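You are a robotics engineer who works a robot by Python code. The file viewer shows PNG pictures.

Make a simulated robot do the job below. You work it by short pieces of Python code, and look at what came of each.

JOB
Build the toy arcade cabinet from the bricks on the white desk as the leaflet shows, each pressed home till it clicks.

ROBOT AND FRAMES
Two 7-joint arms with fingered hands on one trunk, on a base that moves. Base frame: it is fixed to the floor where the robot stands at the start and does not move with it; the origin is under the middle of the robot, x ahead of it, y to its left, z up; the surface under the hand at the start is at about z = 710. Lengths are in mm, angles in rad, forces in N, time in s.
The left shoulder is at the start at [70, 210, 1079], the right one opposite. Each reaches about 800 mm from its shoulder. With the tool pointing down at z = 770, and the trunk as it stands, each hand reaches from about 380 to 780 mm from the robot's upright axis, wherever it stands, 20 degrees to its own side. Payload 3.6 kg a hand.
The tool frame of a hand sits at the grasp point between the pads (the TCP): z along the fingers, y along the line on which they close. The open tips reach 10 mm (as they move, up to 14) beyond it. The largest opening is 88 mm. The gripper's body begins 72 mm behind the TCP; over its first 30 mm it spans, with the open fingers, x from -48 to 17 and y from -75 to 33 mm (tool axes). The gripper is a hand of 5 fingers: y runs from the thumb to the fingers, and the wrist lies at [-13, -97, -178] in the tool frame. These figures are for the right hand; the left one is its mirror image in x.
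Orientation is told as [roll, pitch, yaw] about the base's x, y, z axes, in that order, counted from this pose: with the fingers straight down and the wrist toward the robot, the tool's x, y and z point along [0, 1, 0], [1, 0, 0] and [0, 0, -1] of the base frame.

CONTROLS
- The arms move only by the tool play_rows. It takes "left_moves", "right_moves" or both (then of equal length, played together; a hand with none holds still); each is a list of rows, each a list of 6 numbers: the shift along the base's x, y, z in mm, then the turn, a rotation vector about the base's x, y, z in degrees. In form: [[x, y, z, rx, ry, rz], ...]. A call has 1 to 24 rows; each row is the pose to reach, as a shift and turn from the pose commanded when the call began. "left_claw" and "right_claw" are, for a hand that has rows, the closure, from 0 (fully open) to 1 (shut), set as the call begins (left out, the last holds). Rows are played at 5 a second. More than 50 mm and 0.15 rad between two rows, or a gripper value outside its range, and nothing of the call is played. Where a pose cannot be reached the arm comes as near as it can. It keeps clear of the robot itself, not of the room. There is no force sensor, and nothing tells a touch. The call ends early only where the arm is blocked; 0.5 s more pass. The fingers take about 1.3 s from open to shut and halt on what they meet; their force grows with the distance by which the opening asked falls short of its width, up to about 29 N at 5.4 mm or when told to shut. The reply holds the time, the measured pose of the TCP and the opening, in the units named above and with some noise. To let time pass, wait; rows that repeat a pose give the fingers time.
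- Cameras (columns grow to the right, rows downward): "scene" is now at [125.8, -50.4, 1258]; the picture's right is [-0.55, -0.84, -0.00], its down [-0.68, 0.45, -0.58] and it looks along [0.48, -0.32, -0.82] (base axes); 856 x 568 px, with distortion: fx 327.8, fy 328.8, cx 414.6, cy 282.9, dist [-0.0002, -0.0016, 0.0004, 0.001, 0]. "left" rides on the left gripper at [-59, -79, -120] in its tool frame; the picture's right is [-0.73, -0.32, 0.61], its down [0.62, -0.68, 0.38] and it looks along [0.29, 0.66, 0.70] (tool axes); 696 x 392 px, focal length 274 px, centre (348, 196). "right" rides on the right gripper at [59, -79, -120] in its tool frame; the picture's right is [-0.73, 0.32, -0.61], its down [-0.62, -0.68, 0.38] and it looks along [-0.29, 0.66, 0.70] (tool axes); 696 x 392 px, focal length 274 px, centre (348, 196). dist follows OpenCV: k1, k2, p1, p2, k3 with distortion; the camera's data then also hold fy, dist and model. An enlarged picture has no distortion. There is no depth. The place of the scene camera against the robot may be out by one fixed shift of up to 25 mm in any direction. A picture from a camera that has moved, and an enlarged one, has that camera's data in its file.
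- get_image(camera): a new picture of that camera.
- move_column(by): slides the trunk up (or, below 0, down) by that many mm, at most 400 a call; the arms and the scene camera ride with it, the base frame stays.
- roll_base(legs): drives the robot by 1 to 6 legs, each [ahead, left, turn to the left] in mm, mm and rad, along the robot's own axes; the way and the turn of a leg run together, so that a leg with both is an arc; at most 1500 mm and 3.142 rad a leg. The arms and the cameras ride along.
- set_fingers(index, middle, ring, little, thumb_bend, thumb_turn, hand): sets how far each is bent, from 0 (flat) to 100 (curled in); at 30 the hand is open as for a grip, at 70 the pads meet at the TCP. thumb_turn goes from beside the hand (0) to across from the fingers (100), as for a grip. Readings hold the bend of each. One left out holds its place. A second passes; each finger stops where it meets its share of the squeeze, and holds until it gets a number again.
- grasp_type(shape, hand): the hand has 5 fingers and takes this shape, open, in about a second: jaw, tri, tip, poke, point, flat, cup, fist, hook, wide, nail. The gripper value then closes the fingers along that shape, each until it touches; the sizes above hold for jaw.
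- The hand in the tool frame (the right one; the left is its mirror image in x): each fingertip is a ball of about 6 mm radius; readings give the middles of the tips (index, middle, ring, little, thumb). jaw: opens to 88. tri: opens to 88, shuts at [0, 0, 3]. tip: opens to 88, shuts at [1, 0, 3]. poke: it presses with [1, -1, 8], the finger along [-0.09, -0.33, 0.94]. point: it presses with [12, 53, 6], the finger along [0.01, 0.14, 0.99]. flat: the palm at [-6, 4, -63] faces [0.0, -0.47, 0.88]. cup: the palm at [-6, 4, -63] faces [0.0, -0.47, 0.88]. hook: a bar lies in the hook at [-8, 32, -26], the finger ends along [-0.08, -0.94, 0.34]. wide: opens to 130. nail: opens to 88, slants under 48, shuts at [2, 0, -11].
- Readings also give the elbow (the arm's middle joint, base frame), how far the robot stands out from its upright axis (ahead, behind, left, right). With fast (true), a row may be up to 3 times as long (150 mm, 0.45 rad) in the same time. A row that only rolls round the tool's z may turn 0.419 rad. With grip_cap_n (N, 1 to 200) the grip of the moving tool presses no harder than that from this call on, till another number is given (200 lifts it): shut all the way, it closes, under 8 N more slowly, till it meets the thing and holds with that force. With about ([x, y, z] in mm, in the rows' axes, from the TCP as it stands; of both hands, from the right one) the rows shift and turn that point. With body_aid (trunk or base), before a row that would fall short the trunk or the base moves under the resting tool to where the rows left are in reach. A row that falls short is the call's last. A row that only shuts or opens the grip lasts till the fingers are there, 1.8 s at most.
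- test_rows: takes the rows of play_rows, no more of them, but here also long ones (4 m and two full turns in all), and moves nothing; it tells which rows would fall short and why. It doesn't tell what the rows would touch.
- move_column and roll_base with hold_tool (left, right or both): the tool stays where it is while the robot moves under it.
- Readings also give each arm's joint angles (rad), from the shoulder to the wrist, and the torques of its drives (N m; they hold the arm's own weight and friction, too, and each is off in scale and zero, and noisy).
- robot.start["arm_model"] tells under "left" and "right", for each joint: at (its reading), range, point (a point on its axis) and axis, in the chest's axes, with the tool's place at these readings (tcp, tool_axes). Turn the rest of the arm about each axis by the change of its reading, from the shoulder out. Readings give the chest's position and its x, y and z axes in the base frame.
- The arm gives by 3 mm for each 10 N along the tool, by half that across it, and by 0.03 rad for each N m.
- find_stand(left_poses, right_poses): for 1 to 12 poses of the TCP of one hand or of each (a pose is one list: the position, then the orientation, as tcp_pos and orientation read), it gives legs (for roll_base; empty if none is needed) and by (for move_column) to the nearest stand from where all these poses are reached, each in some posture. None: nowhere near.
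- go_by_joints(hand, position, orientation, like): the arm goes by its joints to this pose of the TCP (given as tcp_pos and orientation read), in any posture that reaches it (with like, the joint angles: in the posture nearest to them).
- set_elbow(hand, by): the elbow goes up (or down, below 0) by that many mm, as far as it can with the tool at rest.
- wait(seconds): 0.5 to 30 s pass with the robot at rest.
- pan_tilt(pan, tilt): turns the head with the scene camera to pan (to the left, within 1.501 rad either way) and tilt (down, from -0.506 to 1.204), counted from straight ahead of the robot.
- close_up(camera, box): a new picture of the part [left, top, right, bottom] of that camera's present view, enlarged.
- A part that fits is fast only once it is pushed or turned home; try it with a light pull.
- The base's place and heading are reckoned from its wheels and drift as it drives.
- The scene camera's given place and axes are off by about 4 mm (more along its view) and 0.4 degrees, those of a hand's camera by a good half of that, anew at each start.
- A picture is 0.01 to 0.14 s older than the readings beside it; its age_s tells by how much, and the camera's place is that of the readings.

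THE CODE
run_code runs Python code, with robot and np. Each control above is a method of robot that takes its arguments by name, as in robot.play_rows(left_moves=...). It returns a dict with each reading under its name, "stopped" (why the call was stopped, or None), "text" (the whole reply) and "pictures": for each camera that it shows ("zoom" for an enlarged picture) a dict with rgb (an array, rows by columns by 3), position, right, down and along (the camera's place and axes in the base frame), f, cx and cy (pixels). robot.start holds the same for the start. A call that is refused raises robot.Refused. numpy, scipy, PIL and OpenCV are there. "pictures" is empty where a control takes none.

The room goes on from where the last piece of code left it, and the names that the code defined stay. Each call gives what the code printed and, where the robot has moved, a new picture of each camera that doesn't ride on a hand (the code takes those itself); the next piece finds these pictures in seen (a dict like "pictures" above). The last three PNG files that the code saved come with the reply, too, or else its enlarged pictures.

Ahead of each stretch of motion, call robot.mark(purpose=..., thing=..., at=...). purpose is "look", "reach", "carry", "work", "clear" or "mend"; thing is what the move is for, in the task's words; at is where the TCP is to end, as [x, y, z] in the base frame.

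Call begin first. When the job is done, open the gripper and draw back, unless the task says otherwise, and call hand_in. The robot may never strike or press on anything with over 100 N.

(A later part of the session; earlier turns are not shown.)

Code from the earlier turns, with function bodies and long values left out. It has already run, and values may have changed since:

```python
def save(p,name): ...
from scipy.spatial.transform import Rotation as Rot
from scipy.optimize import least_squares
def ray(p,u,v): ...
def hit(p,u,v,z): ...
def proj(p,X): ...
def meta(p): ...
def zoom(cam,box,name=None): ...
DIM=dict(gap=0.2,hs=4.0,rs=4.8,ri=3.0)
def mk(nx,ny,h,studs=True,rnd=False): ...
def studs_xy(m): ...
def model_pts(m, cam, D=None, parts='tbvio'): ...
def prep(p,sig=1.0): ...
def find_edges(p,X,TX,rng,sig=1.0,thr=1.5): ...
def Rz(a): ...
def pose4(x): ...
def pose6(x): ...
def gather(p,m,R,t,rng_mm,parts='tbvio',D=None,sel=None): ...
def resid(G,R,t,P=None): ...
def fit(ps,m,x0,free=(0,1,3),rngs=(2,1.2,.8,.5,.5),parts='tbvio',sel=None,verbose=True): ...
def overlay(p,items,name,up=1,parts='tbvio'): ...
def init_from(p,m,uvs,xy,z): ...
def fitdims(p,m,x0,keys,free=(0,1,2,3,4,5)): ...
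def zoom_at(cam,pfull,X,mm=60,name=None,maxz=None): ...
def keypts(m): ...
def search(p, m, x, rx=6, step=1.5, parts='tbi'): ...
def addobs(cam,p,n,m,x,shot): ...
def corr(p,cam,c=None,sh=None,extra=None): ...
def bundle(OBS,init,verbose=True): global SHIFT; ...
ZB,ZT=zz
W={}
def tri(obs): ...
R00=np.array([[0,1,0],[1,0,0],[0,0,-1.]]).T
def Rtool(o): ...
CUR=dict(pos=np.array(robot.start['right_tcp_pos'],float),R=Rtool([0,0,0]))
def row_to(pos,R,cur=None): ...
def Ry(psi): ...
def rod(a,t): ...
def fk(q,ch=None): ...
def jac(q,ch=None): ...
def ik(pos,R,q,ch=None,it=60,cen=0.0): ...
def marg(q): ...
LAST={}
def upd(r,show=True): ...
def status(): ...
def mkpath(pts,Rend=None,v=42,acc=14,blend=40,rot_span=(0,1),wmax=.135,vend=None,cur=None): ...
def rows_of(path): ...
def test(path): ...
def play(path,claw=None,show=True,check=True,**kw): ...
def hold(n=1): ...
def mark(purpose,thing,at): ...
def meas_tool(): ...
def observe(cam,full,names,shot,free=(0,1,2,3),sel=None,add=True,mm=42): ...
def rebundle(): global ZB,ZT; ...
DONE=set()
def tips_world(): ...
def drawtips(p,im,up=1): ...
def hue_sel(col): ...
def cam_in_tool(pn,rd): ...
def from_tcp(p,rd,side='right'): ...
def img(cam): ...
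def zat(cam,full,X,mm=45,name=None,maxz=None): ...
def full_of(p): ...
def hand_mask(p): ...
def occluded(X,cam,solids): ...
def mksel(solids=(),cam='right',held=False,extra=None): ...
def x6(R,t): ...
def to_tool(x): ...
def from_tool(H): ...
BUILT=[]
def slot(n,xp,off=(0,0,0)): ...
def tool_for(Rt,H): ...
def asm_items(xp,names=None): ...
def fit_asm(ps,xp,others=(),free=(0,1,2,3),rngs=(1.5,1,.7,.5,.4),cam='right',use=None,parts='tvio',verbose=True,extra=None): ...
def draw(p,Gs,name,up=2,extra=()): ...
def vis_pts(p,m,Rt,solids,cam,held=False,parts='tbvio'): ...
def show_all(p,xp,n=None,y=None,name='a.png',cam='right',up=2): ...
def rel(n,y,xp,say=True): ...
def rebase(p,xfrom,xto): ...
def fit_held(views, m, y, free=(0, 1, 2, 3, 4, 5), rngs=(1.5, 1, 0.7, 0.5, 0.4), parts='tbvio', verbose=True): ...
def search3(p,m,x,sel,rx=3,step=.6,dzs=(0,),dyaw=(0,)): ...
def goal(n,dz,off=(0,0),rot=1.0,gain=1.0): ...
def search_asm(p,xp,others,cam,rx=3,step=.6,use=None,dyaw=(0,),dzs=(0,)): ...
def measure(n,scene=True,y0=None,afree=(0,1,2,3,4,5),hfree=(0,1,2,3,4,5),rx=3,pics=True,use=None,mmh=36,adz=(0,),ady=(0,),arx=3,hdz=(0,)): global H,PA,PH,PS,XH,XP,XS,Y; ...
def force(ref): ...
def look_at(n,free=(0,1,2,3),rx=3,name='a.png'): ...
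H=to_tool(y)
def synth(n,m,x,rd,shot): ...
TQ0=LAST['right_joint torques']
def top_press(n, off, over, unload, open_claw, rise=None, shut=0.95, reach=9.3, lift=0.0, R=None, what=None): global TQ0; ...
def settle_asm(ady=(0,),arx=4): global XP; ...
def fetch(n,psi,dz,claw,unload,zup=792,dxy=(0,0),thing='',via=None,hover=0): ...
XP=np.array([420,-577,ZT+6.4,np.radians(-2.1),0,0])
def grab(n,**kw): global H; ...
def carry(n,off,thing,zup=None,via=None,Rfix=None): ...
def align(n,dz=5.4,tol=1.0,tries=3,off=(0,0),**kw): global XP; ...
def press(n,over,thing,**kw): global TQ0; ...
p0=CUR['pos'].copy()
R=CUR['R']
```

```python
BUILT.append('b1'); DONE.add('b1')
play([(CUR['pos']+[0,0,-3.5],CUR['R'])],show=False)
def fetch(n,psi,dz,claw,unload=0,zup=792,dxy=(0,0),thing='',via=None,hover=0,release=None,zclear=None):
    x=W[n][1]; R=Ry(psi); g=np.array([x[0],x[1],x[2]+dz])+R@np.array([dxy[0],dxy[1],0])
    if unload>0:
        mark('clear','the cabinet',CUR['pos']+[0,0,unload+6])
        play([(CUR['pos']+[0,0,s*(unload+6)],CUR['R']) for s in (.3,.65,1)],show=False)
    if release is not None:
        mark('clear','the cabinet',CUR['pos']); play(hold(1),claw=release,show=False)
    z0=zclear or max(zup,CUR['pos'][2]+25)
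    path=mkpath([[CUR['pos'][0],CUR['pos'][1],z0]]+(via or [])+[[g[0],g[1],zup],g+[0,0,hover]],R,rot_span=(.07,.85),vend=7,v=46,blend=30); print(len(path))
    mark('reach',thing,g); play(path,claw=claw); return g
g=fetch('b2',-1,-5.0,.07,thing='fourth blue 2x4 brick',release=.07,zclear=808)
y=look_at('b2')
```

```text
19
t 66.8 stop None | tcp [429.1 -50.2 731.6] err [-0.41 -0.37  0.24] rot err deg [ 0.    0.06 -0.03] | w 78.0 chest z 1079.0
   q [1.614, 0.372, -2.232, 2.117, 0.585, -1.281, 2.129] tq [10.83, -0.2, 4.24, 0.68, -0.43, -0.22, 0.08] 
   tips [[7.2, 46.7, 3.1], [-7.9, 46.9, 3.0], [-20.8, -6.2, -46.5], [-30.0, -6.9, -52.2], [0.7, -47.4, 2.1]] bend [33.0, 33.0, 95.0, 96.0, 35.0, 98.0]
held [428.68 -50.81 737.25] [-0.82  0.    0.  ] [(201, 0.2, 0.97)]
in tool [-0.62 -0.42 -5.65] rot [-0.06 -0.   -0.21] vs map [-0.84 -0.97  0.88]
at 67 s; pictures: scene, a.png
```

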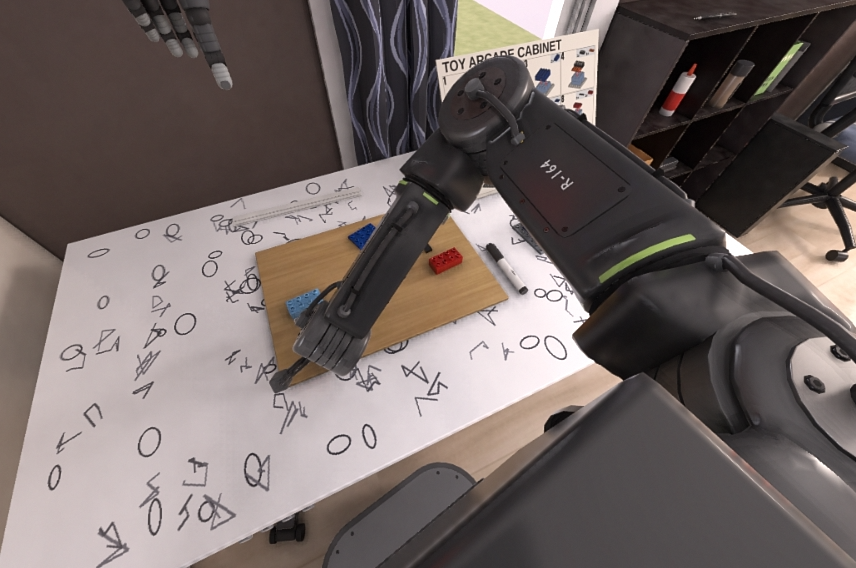

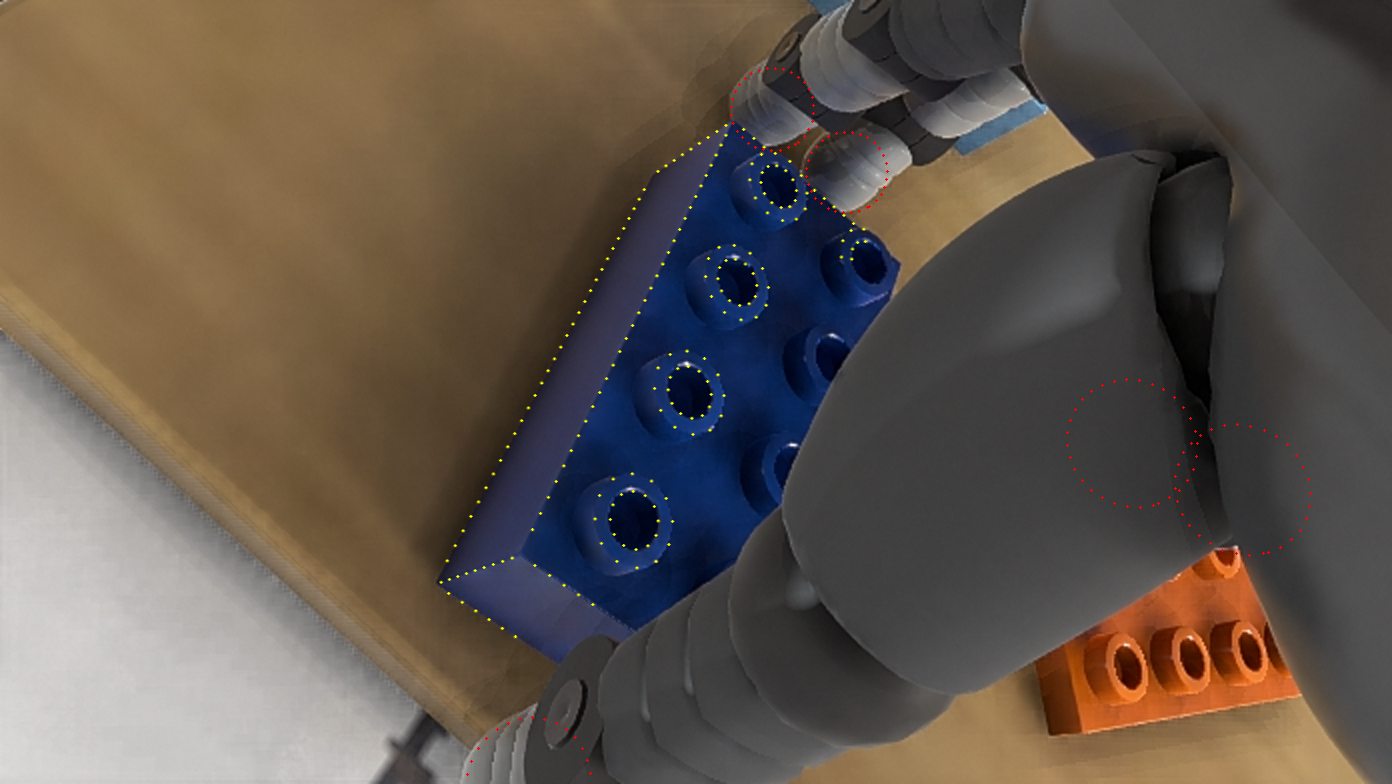

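```python
XP[:2]=[418.4,-577.2]; XP[3]=np.radians(-3.0)
grab('b2')
carry('b2',(0,4.5,9),'fourth blue 2x4 brick')
y,xh=measure('b2',rx=4,ady=(-1,0,1))
```

```text
t 68.7 stop None | tcp [429.1 -50.3 731.9] err [-0.41 -0.47  0.54] rot err deg [ 0.12  0.06 -0.03] | w 47.6 chest z 1079.0
   q [1.616, 0.372, -2.231, 2.117, 0.585, -1.279, 2.128] tq [11.11, 0.05, 4.14, 1.14, -0.28, -0.18, 0.01] 
   tips [[7.2, 35.0, 3.2], [-8.4, 36.3, 3.8], [-21.0, -6.2, -52.3], [-30.0, -6.1, -57.5], [-0.7, -33.7, 2.7]] bend [44.0, 43.0, 99.0, 100.0, 54.0, 100.0]
held [429.78 -51.1  737.41] [ 0.02 -0.07 -0.59] [(194, 0.17, 0.97)]
in tool [-0.77  0.69 -5.51] rot [-0.65 -0.18 -1.05] vs map [ 0.27 -1.26  1.04]
[ 418.78 -555.89  757.33] [ 0.18  0.65 -4.05]
17
t 72.6 stop None | tcp [ 416.8 -556.5  754.9] err [-1.98 -0.61 -2.43] rot err deg [ 0.05 -0.08  0.04] | w 47.2 chest z 1078.1
   q [1.614, 1.693, -2.063, 1.632, 1.513, -0.485, 0.037] tq [3.92, -0.88, 5.46, 0.29, -0.08, 0.78, 0.08] 
   tips [[8.5, 35.5, 3.2], [-8.3, 35.0, 3.2], [-20.6, -3.7, -55.2], [-30.3, -4.5, -59.0], [1.5, -35.8, 3.2]] bend [44.0, 44.0, 100.0, 100.0, 54.0, 98.0]
held [ 417.25 -556.3   760.3 ] [-4.48  0.46  0.04] [(204, 0.18, 0.98)]
asm [ 417.18 -578.75  713.76] yaw [-2.89 -0.06  0.01] n 603 med 0.3 in 0.96
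hand only: REL b2 top [-1.07  6.37  8.17] bottom [-1.09  6.54  8.17] rot [ 0.52  0.06 -1.59]
asm [ 417.37 -578.16  715.89] yaw [-2.88 -0.06  0.01] n 609 med 0.37 in 0.88
held [ 417.   -556.16  760.64] [-4.54  0.44  0.19] [(202, 0.19, 0.97), (297, 0.26, 0.98)]
both:      REL b2 top [-1.33  6.5   8.51] bottom [-1.4   6.66  8.51] rot [ 0.49  0.21 -1.65]
in hand [ 0.38  0.12 -5.74] asm moved [-1.22 -1.55 -1.67] 0.11
at 73 s; pictures: scene, c.png, b.png, a.png
```

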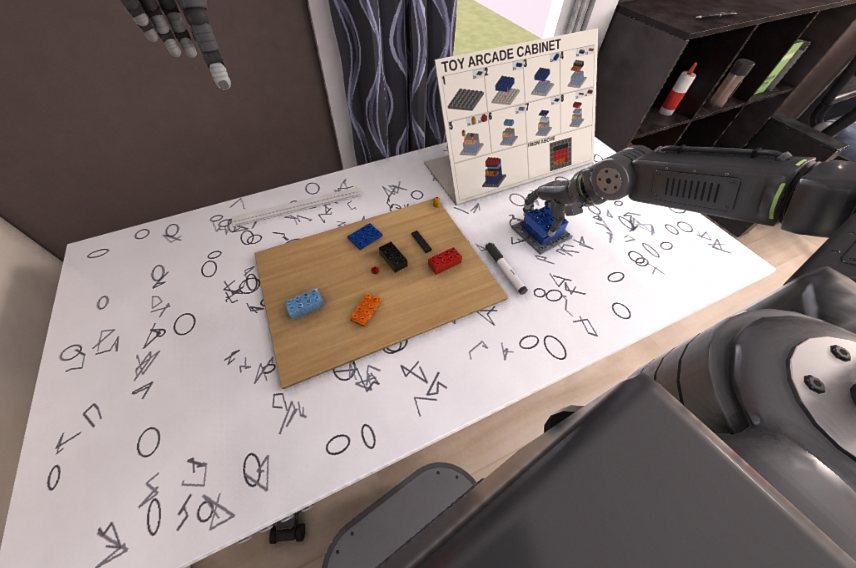

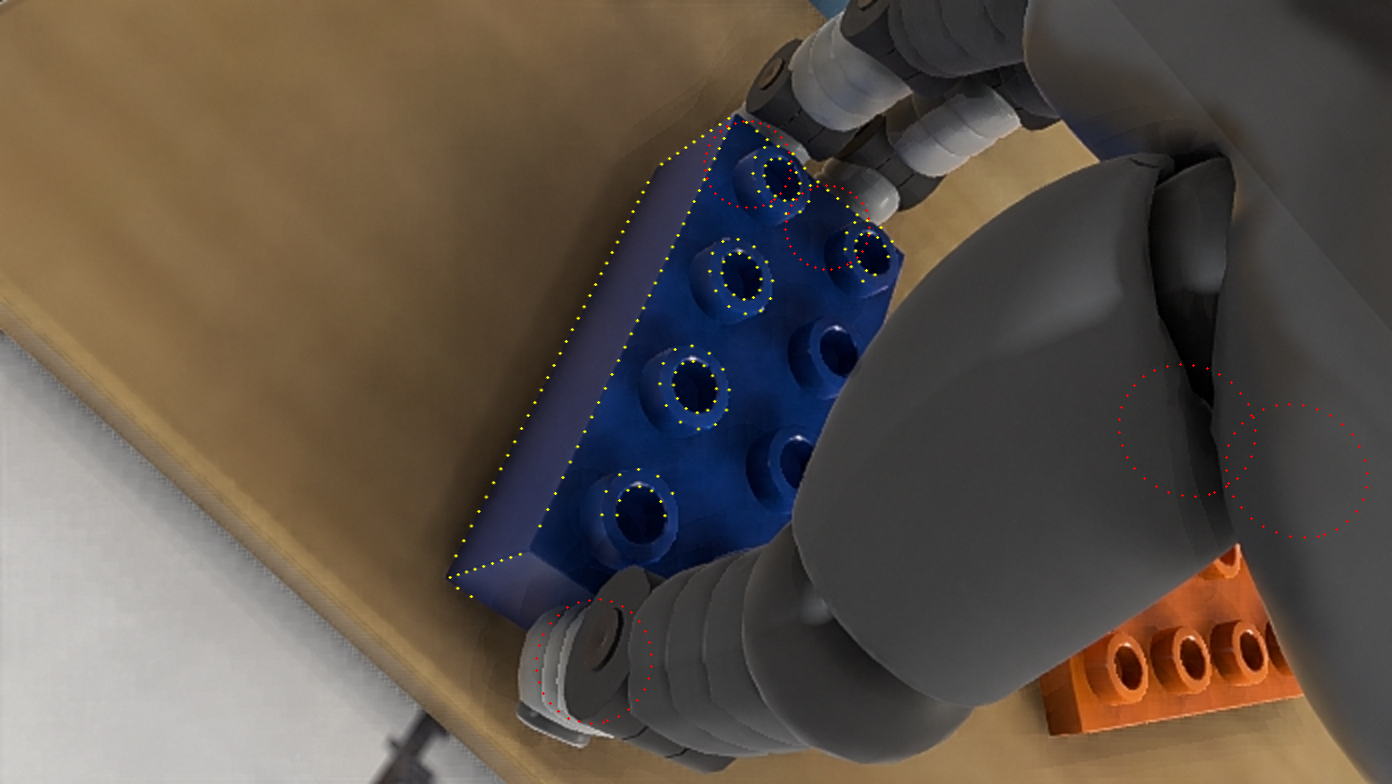

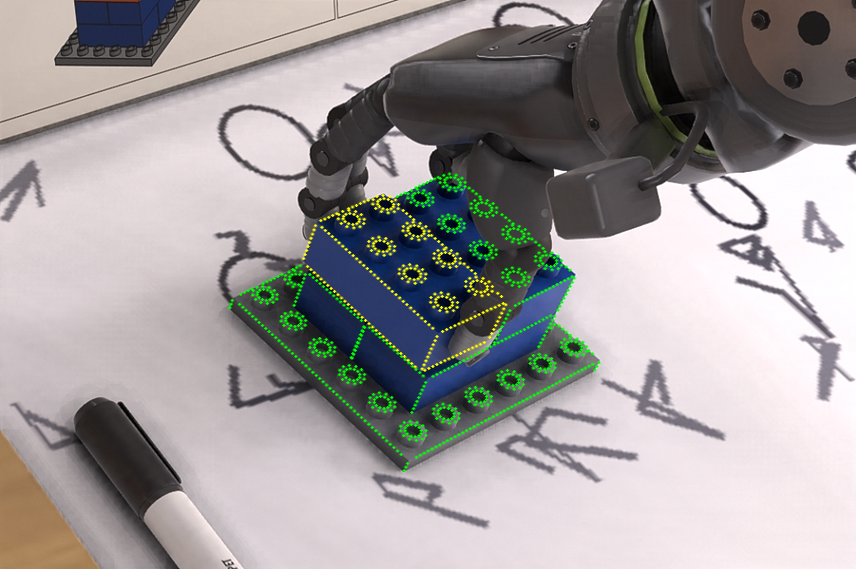

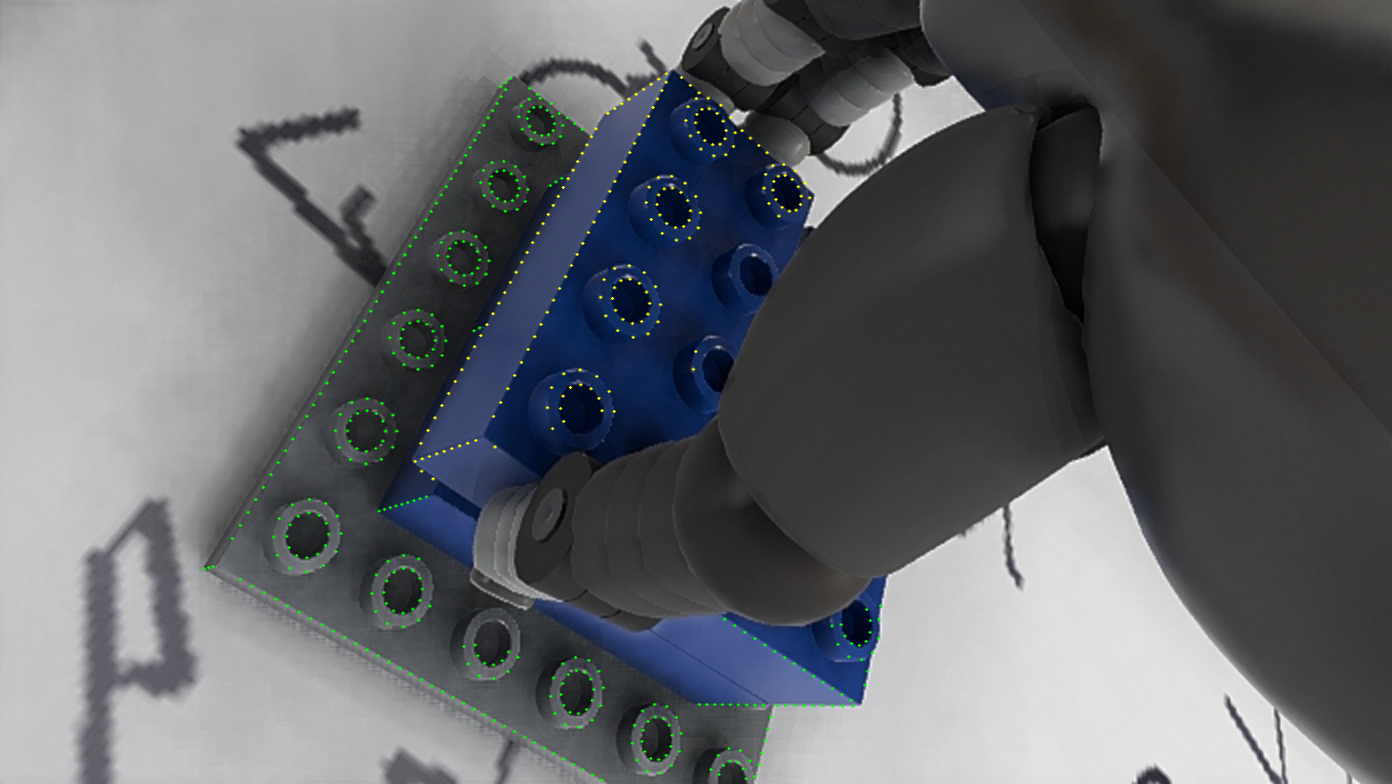

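```python
if align('b2',dz=5.8): press('b2',15.5,'fourth blue brick')
```

```text
move [ 1.03 -6.61 -2.7 ]
held [ 419.23 -562.63  759.34] [-2.67 -0.25  0.1 ] [(202, 0.18, 0.96)]
asm [ 417.89 -578.48  715.32] yaw [-2.85  0.22  0.11] n 713 med 0.31 in 0.93
hand only: REL b2 top [0.45 0.06 5.57] bottom [ 0.47 -0.1   5.57] rot [-0.47 -0.04  0.19]
asm [ 417.21 -577.78  716.2 ] yaw [-2.86  0.22  0.11] n 679 med 0.38 in 0.89
held [ 419.03 -562.54  759.55] [-2.74 -0.26  0.18] [(200, 0.21, 0.94), (286, 0.29, 0.98)]
both:      REL b2 top [0.25 0.14 5.78] bottom [ 0.23 -0.02  5.78] rot [-0.48  0.05  0.11]
in hand [ 0.22  0.08 -5.75] asm moved [ 0.71  0.26 -0.11] 0.04
[ -0.27   0.11 -21.28]
t 75.4 stop None | tcp [ 420.5 -561.9  741.5] err [0.97 0.49 8.15] rot err deg [-0.29 -0.54 -0.23] | w 42.4 chest z 1077.8
   q [1.581, 1.644, -2.1, 1.56, 1.609, -0.405, -0.066] tq [-1.76, -0.24, -1.39, 0.5, -0.28, -1.92, -0.17] 
   tips [[7.2, 32.7, 3.2], [-7.7, 31.6, 3.0], [-20.6, -3.7, -55.2], [-30.3, -4.5, -59.0], [-1.7, -30.1, 1.9]] bend [47.0, 48.0, 100.0, 100.0, 60.0, 100.0]
F [ -2.97   0.72 -14.88]
held [ 425.31 -561.31  743.09] [-1.45 -1.3  -2.6 ] [(111, 0.3, 0.79)]
asm [ 418.2  -579.89  715.31] yaw [-2.29  0.05 -0.03] n 627 med 0.3 in 0.95
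hand only: REL b2 top [  6.37   2.88 -10.64] bottom [  7.25   2.46 -10.62] rot [-1.27 -2.61  0.84]
asm [ 418.85 -579.79  715.82] yaw [-2.12  0.05 -0.03] n 586 med 0.4 in 0.85
held [ 425.34 -561.26  743.21] [-1.23 -1.27 -3.17] [(112, 0.31, 0.79), (122, 0.77, 0.63)]
both:      REL b2 top [  6.4    2.92 -10.51] bottom [  7.47   2.52 -10.48] rot [-1.23 -3.18  1.06]
in hand [ 0.84  4.81 -1.71] asm moved [ 1.02 -1.14 -0.12] 0.6
at 75 s; pictures: scene, b.png, a.png
```

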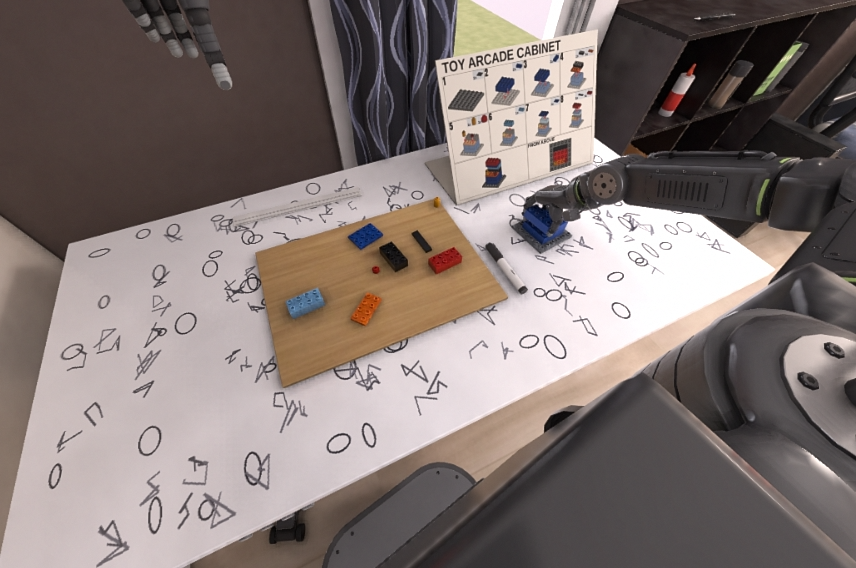

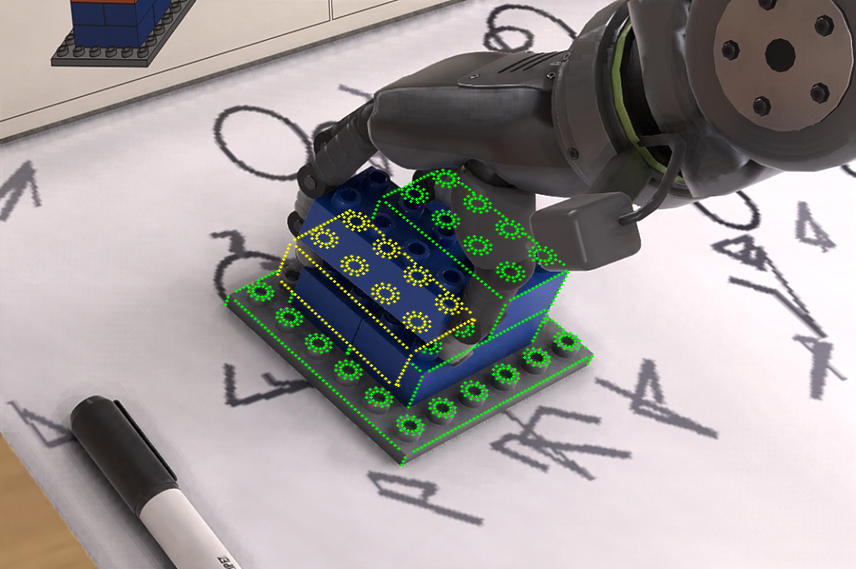

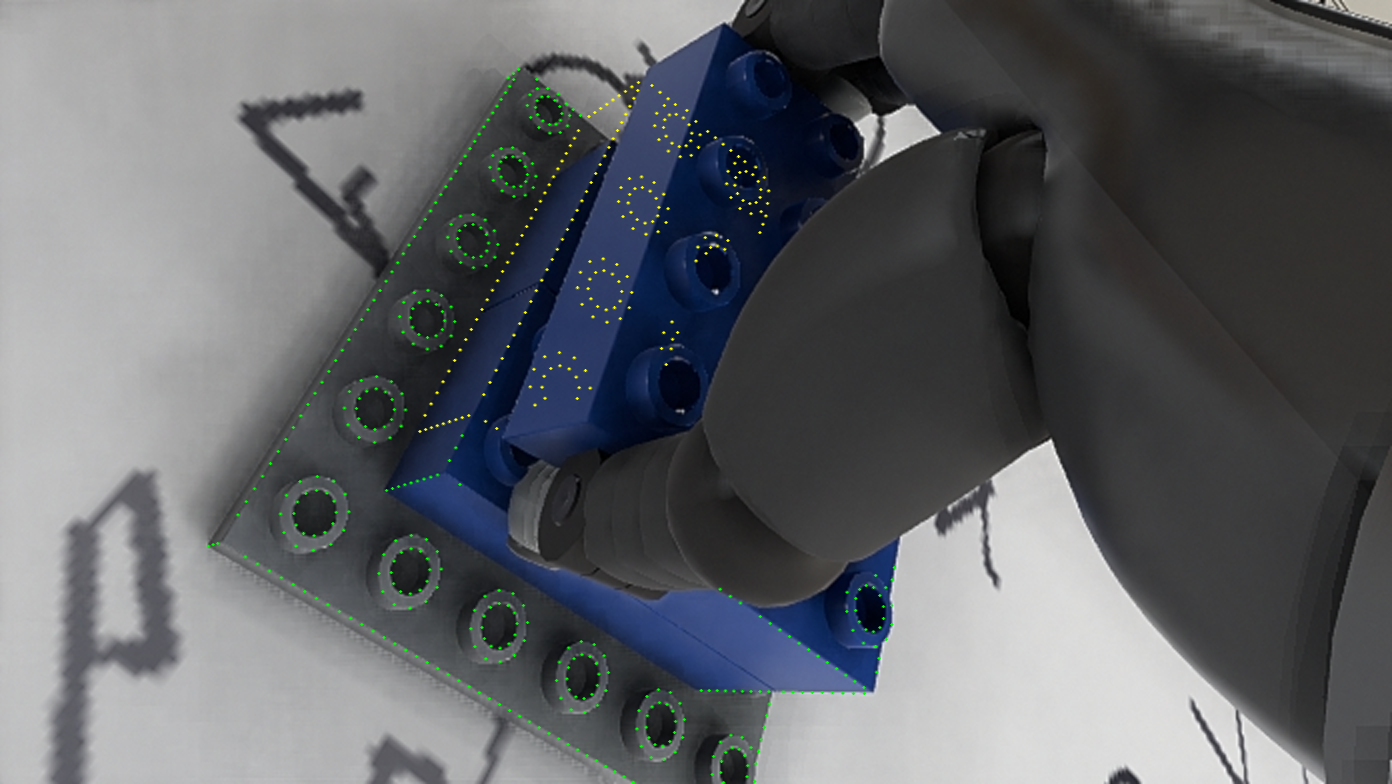

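```python
def pnp(p,uv,P,x0):
    s=least_squares(lambda x:(proj(p,np.array(P,float)@pose6(x)[0].T+x[:3])-np.array(uv)).ravel(),x0,x_scale=[1,1,1,.03,.03,.03]); print('pnp',s.x[:3],np.degrees(s.x[3:]),abs(s.fun).max()); return s.x
hs=DIM['hs']
y=pnp(PA,np.array([(765,80),(742,165),(712,265),(680,385),(838,140),(725,22),(648,72),(503,440)])/2,[(24,8,hs),(8,8,hs),(-8,8,hs),(-24,8,hs),(24,-8,hs),(31.8,15.8,0),(31.8,15.8,-19.2),(-31.8,15.8,-19.2)],x6(*slot('b2',XH,(0,0,8))))
y,xh=measure('b2',y0=y,rx=1.5,ady=(-1,0,1))
Rp,tp=pose6(xh); print('tips in plate frame',(tips_world()-tp)@Rp)
```

```text
pnp [ 422.93 -562.21  766.4 ] [ 3.58  0.47 -3.16] 2.1424612975612263
held [ 422.92 -562.21  766.39] [ 3.55  1.33 -3.54] [(170, 0.23, 0.95)]
asm [ 418.12 -579.88  715.29] yaw [-2.32  0.25  0.09] n 712 med 0.3 in 0.96
hand only: REL b2 top [ 3.99  2.07 12.63] bottom [ 5.19  2.48 12.67] rot [ 1.04 -3.64  5.88]
asm [ 418.6  -579.4   716.17] yaw [-2.15  0.25  0.09] n 645 med 0.45 in 0.85
held [ 422.31 -561.92  766.97] [ 3.43  1.21 -3.28] [(170, 0.28, 0.92), (270, 0.41, 0.86)]
both:      REL b2 top [ 3.38  2.34 13.2 ] bottom [ 4.49  2.7  13.24] rot [ 0.93 -3.38  5.76]
in hand [ -0.19   1.86 -25.46] asm moved [ 0.94 -1.13 -0.13] 0.56
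tips in plate frame [[ 34.36  25.15  22.95]
 [ 33.17  10.26  23.36]
 [ -2.41  -1.61  81.61]
 [ -3.27 -11.25  85.54]
 [-28.5   16.61  24.14]]
at 75 s; pictures: b.png, a.png
```

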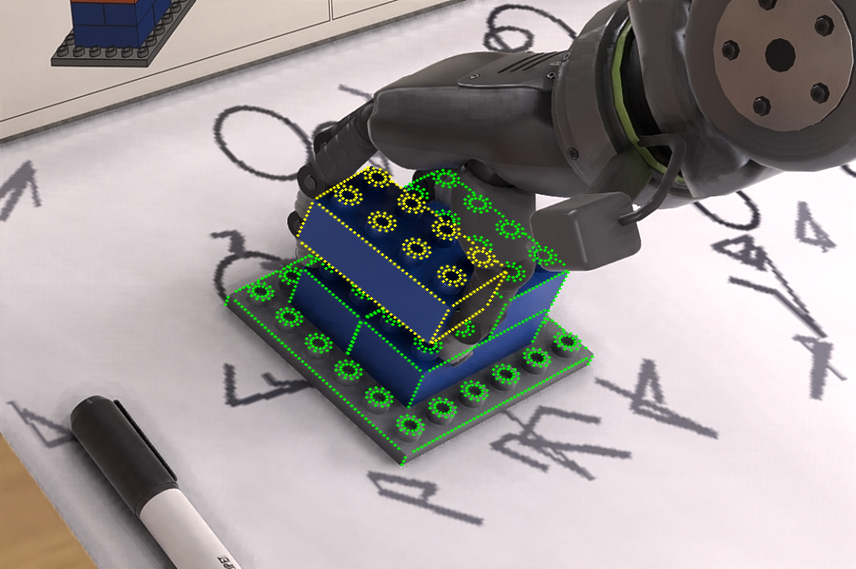

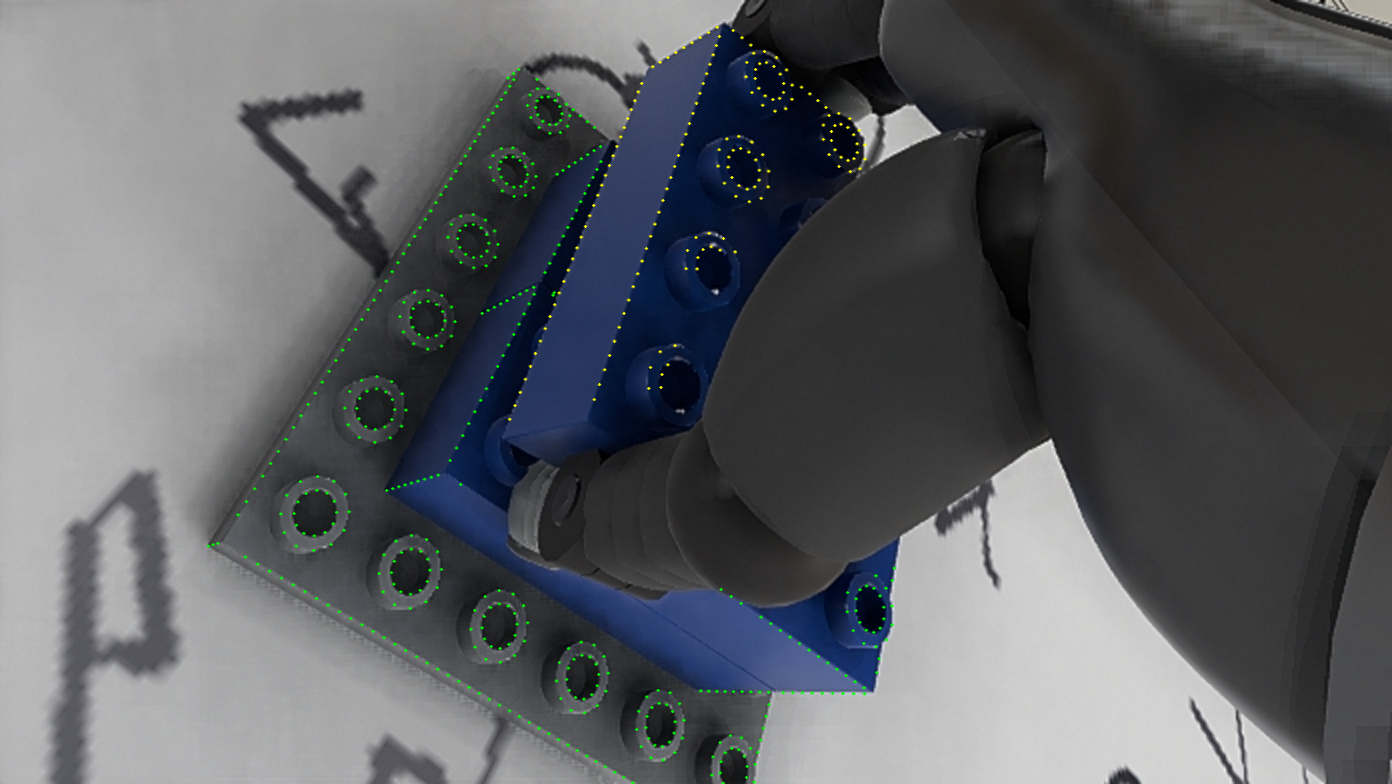

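```python
XP[:2]=XH[:2]; XP[3]=XH[3]
pm=meas_tool()[0]; Q=Rz(np.radians(-4.5)); Rn=Q@Ry(np.degrees(Rot.from_matrix(CUR['R']@R00.T).as_euler('xyz')[2]))
tgt=np.array([CUR['pos'][0]-2.2,CUR['pos'][1]-1.6,pm[2]+4.0])
mark('mend','set the fourth blue brick back on its studs',tgt)
p0=CUR['pos'].copy()
play([(p0+[0,0,6],CUR['R']),(np.array([p0[0],p0[1],tgt[2]-1]),CUR['R']),(tgt,Rn)])
y,xh=measure('b2',rx=3,ady=(-1,0,1))
Rp,tp=pose6(xh); print('tips in plate frame',(tips_world()-tp)@Rp)
```

```text
t 76.8 stop None | tcp [ 416.5 -563.6  745.9] err [-0.83  0.39  0.4 ] rot err deg [ 0.07  0.11 -0.08] | w 41.3 chest z 1077.7
   q [1.573, 1.676, -2.066, 1.611, 1.461, -0.435, 0.131] tq [4.64, 0.33, 5.92, 0.41, -0.08, 0.68, 0.07] 
   tips [[8.7, 30.8, 3.0], [-7.5, 30.8, 3.4], [-20.6, -3.7, -55.2], [-30.3, -4.5, -59.0], [-2.6, -29.8, 1.8]] bend [47.0, 47.0, 100.0, 100.0, 60.0, 100.0]
held [ 418.92 -564.38  770.83] [-0.03  1.95 -3.35] [(167, 0.24, 0.92)]
asm [ 415.65 -581.8   716.5 ] yaw [-3.58  0.07  0.12] n 489 med 0.73 in 0.67
hand only: REL b2 top [ 2.06  1.65 15.91] bottom [ 3.18  2.35 15.96] rot [ 1.99 -3.41  3.55]
asm [ 412.52 -578.18  721.22] yaw [-3.2   0.07  0.12] n 488 med 0.65 in 0.67
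held [ 419.08 -564.5   770.62] [ 0.08  2.04 -3.57] [(166, 0.24, 0.92), (150, 0.81, 0.61)]
both:      REL b2 top [ 2.22  1.54 15.7 ] bottom [ 3.42  2.28 15.76] rot [ 2.09 -3.64  3.66]
in hand [ -0.55   2.62 -24.73] asm moved [-2.47 -1.93  1.08] -1.26
tips in plate frame [[ 30.91  25.1   26.39]
 [ 29.95   8.93  25.98]
 [ -5.28  -2.1   84.57]
 [ -6.66 -11.73  88.37]
 [-30.25  17.43  27.57]]
at 77 s; pictures: scene, b.png, a.png
```

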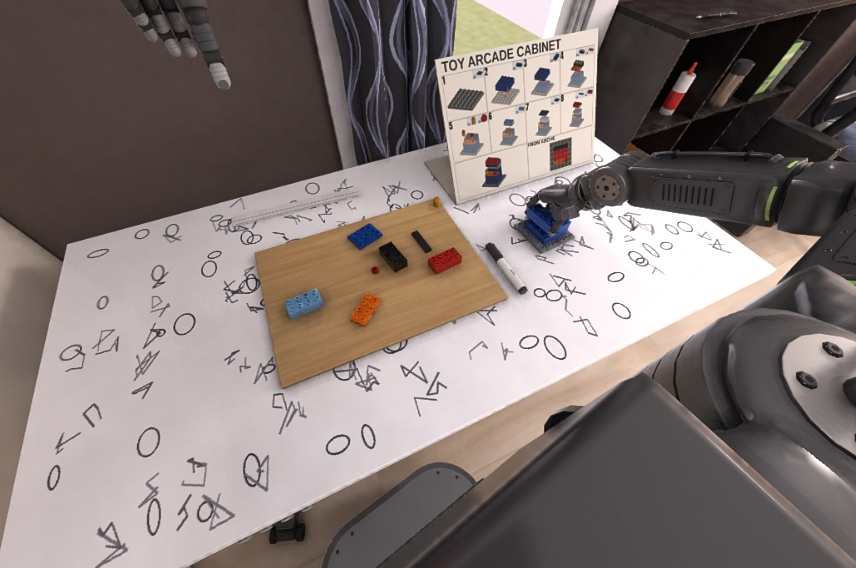

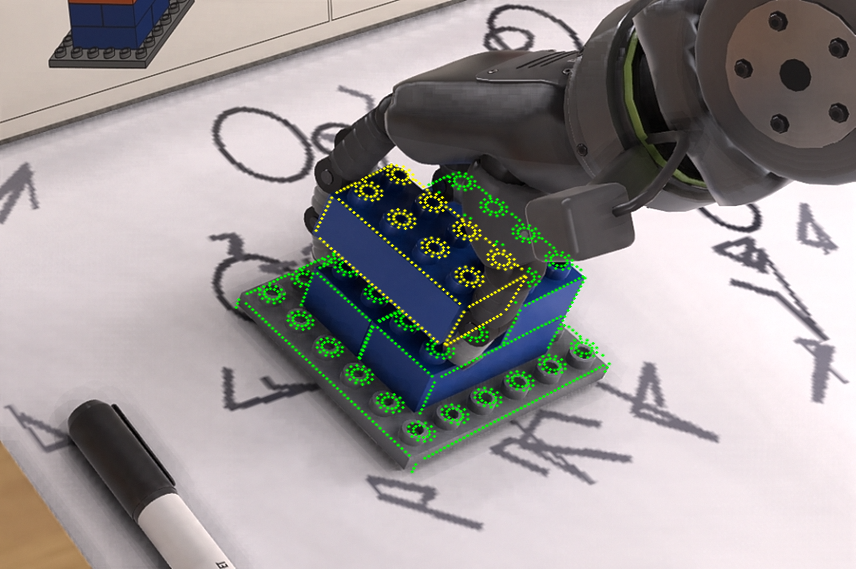

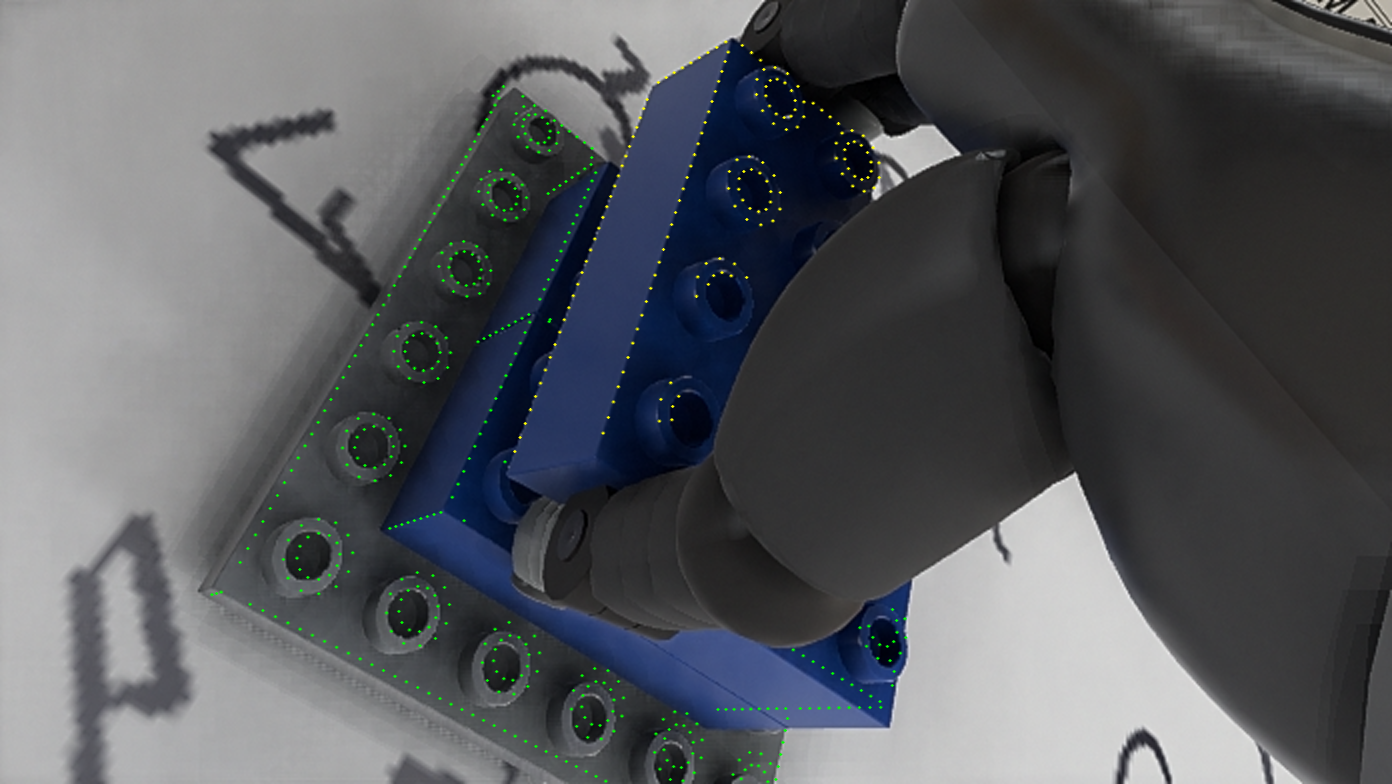

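```python
y,xh=measure('b2',rx=1.5,ady=(-5,-4,-3,-2),arx=4.2)
Rp,tp=pose6(xh); print('tips in plate frame',(tips_world()-tp)@Rp, 'tcp',(meas_tool()[0]-tp)@Rp)
```

```text
held [ 418.98 -564.42  770.77] [-0.03  1.94 -3.36] [(167, 0.23, 0.93)]
asm [ 413.05 -581.02  718.33] yaw [-5.62  0.77  0.62] n 676 med 0.28 in 0.96
hand only: REL b2 top [ 3.65  1.75 13.88] bottom [ 4.94  2.27 13.93] rot [ 1.36 -3.92  5.62]
asm [ 414.18 -581.03  718.05] yaw [-5.44  0.77  0.62] n 626 med 0.4 in 0.85
held [ 418.16 -563.95  771.63] [-0.14  1.83 -3.12] [(167, 0.25, 0.87), (254, 0.36, 0.94)]
both:      REL b2 top [ 2.77  2.15 14.72] bottom [ 3.99  2.62 14.77] rot [ 1.25 -3.69  5.51]
in hand [ -0.12   1.64 -25.74] asm moved [-5.07 -1.14  2.9 ] -3.3
tips in plate frame [[ 32.43  25.94  24.6 ]
 [ 32.04   9.74  24.38]
 [ -3.36  -1.86  82.75]
 [ -4.43 -11.5   86.65]
 [-28.44  16.11  25.29]] tcp [ 1.4  18.02 27.37]
at 77 s; pictures: b.png, a.png
```

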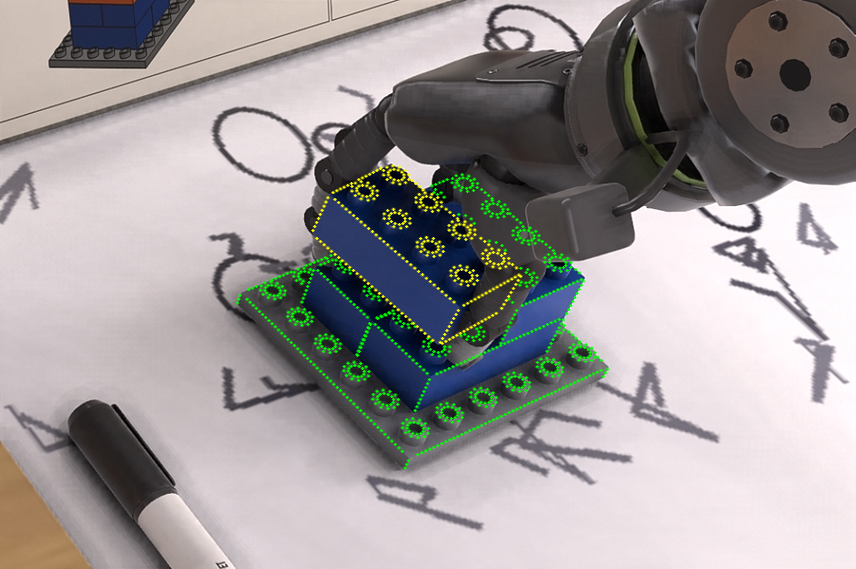

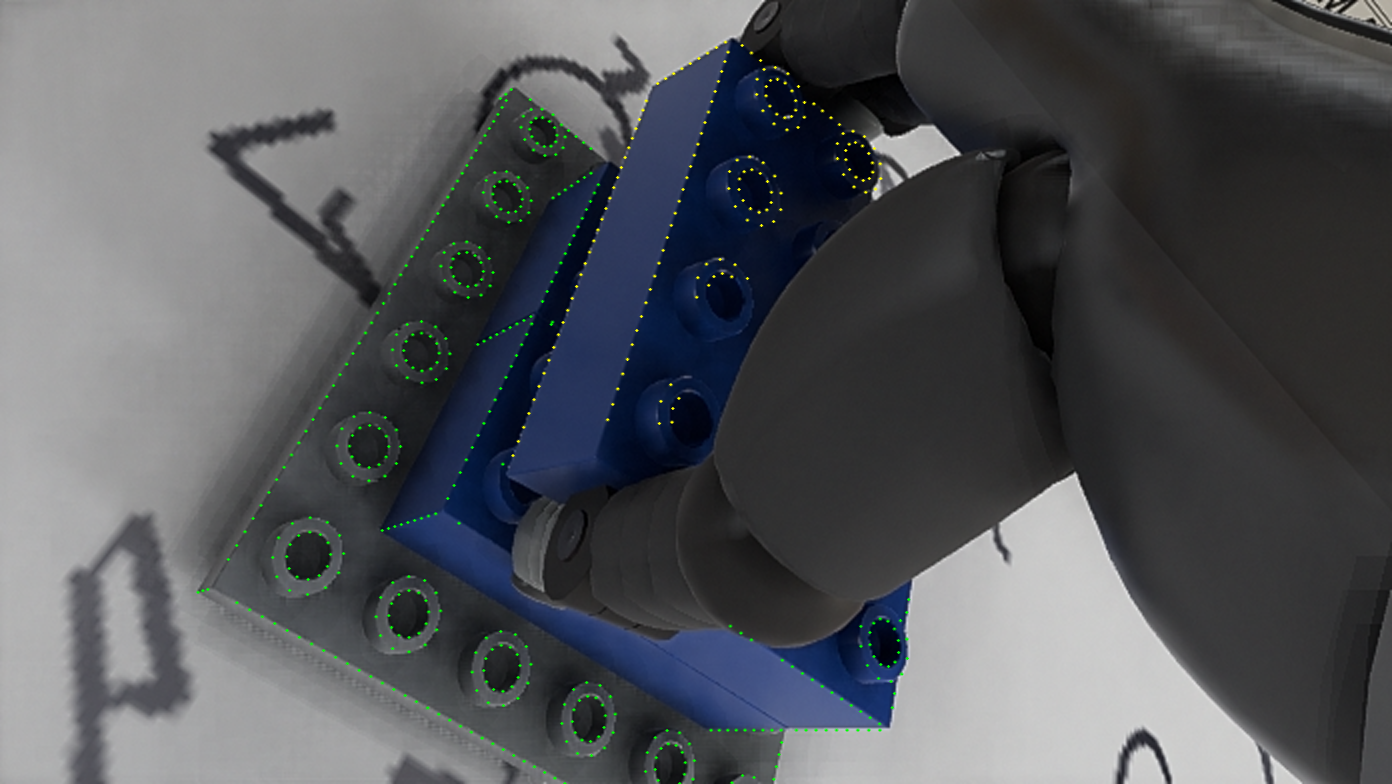

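```python
XP[:2]=XH[:2]; XP[3]=XH[3]
play([(CUR['pos']+[0,0,-3.6],CUR['R'])],show=False)
play(hold(1),claw=.16)
y0=x6(*slot('b2',XP,(2,2,4.4))); y0[3]+=np.radians(3)
y,xh=measure('b2',y0=y0,rx=4.2,ady=(-1.5,0,1.5),arx=4.2)
Rp,tp=pose6(xh); print('tips in plate frame',(tips_world()-tp)@Rp, 'tcp',(meas_tool()[0]-tp)@Rp)
```

```text
t 79.3 stop None | tcp [ 416.8 -564.3  742.3] err [-0.53 -0.31  0.4 ] rot err deg [ 0.07  0.11 -0.08] | w 75.1 chest z 1078.2
   q [1.566, 1.667, -2.073, 1.599, 1.47, -0.419, 0.124] tq [4.62, -0.56, 5.15, 0.11, -0.02, 0.7, -0.01] 
   tips [[6.4, 43.2, 2.7], [-6.9, 43.0, 3.5], [-20.7, -6.6, -47.4], [-29.6, -7.0, -51.9], [-0.2, -44.1, 3.2]] bend [37.0, 37.0, 95.0, 96.0, 35.0, 98.0]
held [ 421.7  -561.01  757.79] [-2.02 -0.32 -0.08] [(214, 0.2, 0.93)]
asm [ 411.71 -579.78  715.01] yaw [-4.08 -0.52 -0.26] n 414 med 0.78 in 0.61
hand only: REL b2 top [8.86 3.05 4.5 ] bottom [8.79 3.12 4.51] rot [0.2  0.19 2.06]
asm [ 411.74 -580.82  714.17] yaw [-3.56 -0.52 -0.26] n 485 med 0.73 in 0.63
held [ 421.85 -561.04  757.76] [-2.   -0.33 -0.06] [(218, 0.28, 0.9), (299, 0.43, 0.84)]
both:      REL b2 top [9.   3.04 4.48] bottom [8.93 3.09 4.48] rot [0.18 0.21 2.08]
in hand [  3.87   4.59 -15.47] asm moved [-1.33  1.24 -0.42] 1.54
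tips in plate frame [[ 47.57  19.79  24.44]
 [ 46.68   6.52  23.52]
 [ -3.19  -5.25  74.66]
 [ -4.01 -14.16  79.08]
 [-39.96  17.63  24.54]] tcp [ 4.12 15.56 27.41]
at 80 s; pictures: scene, b.png, a.png
```

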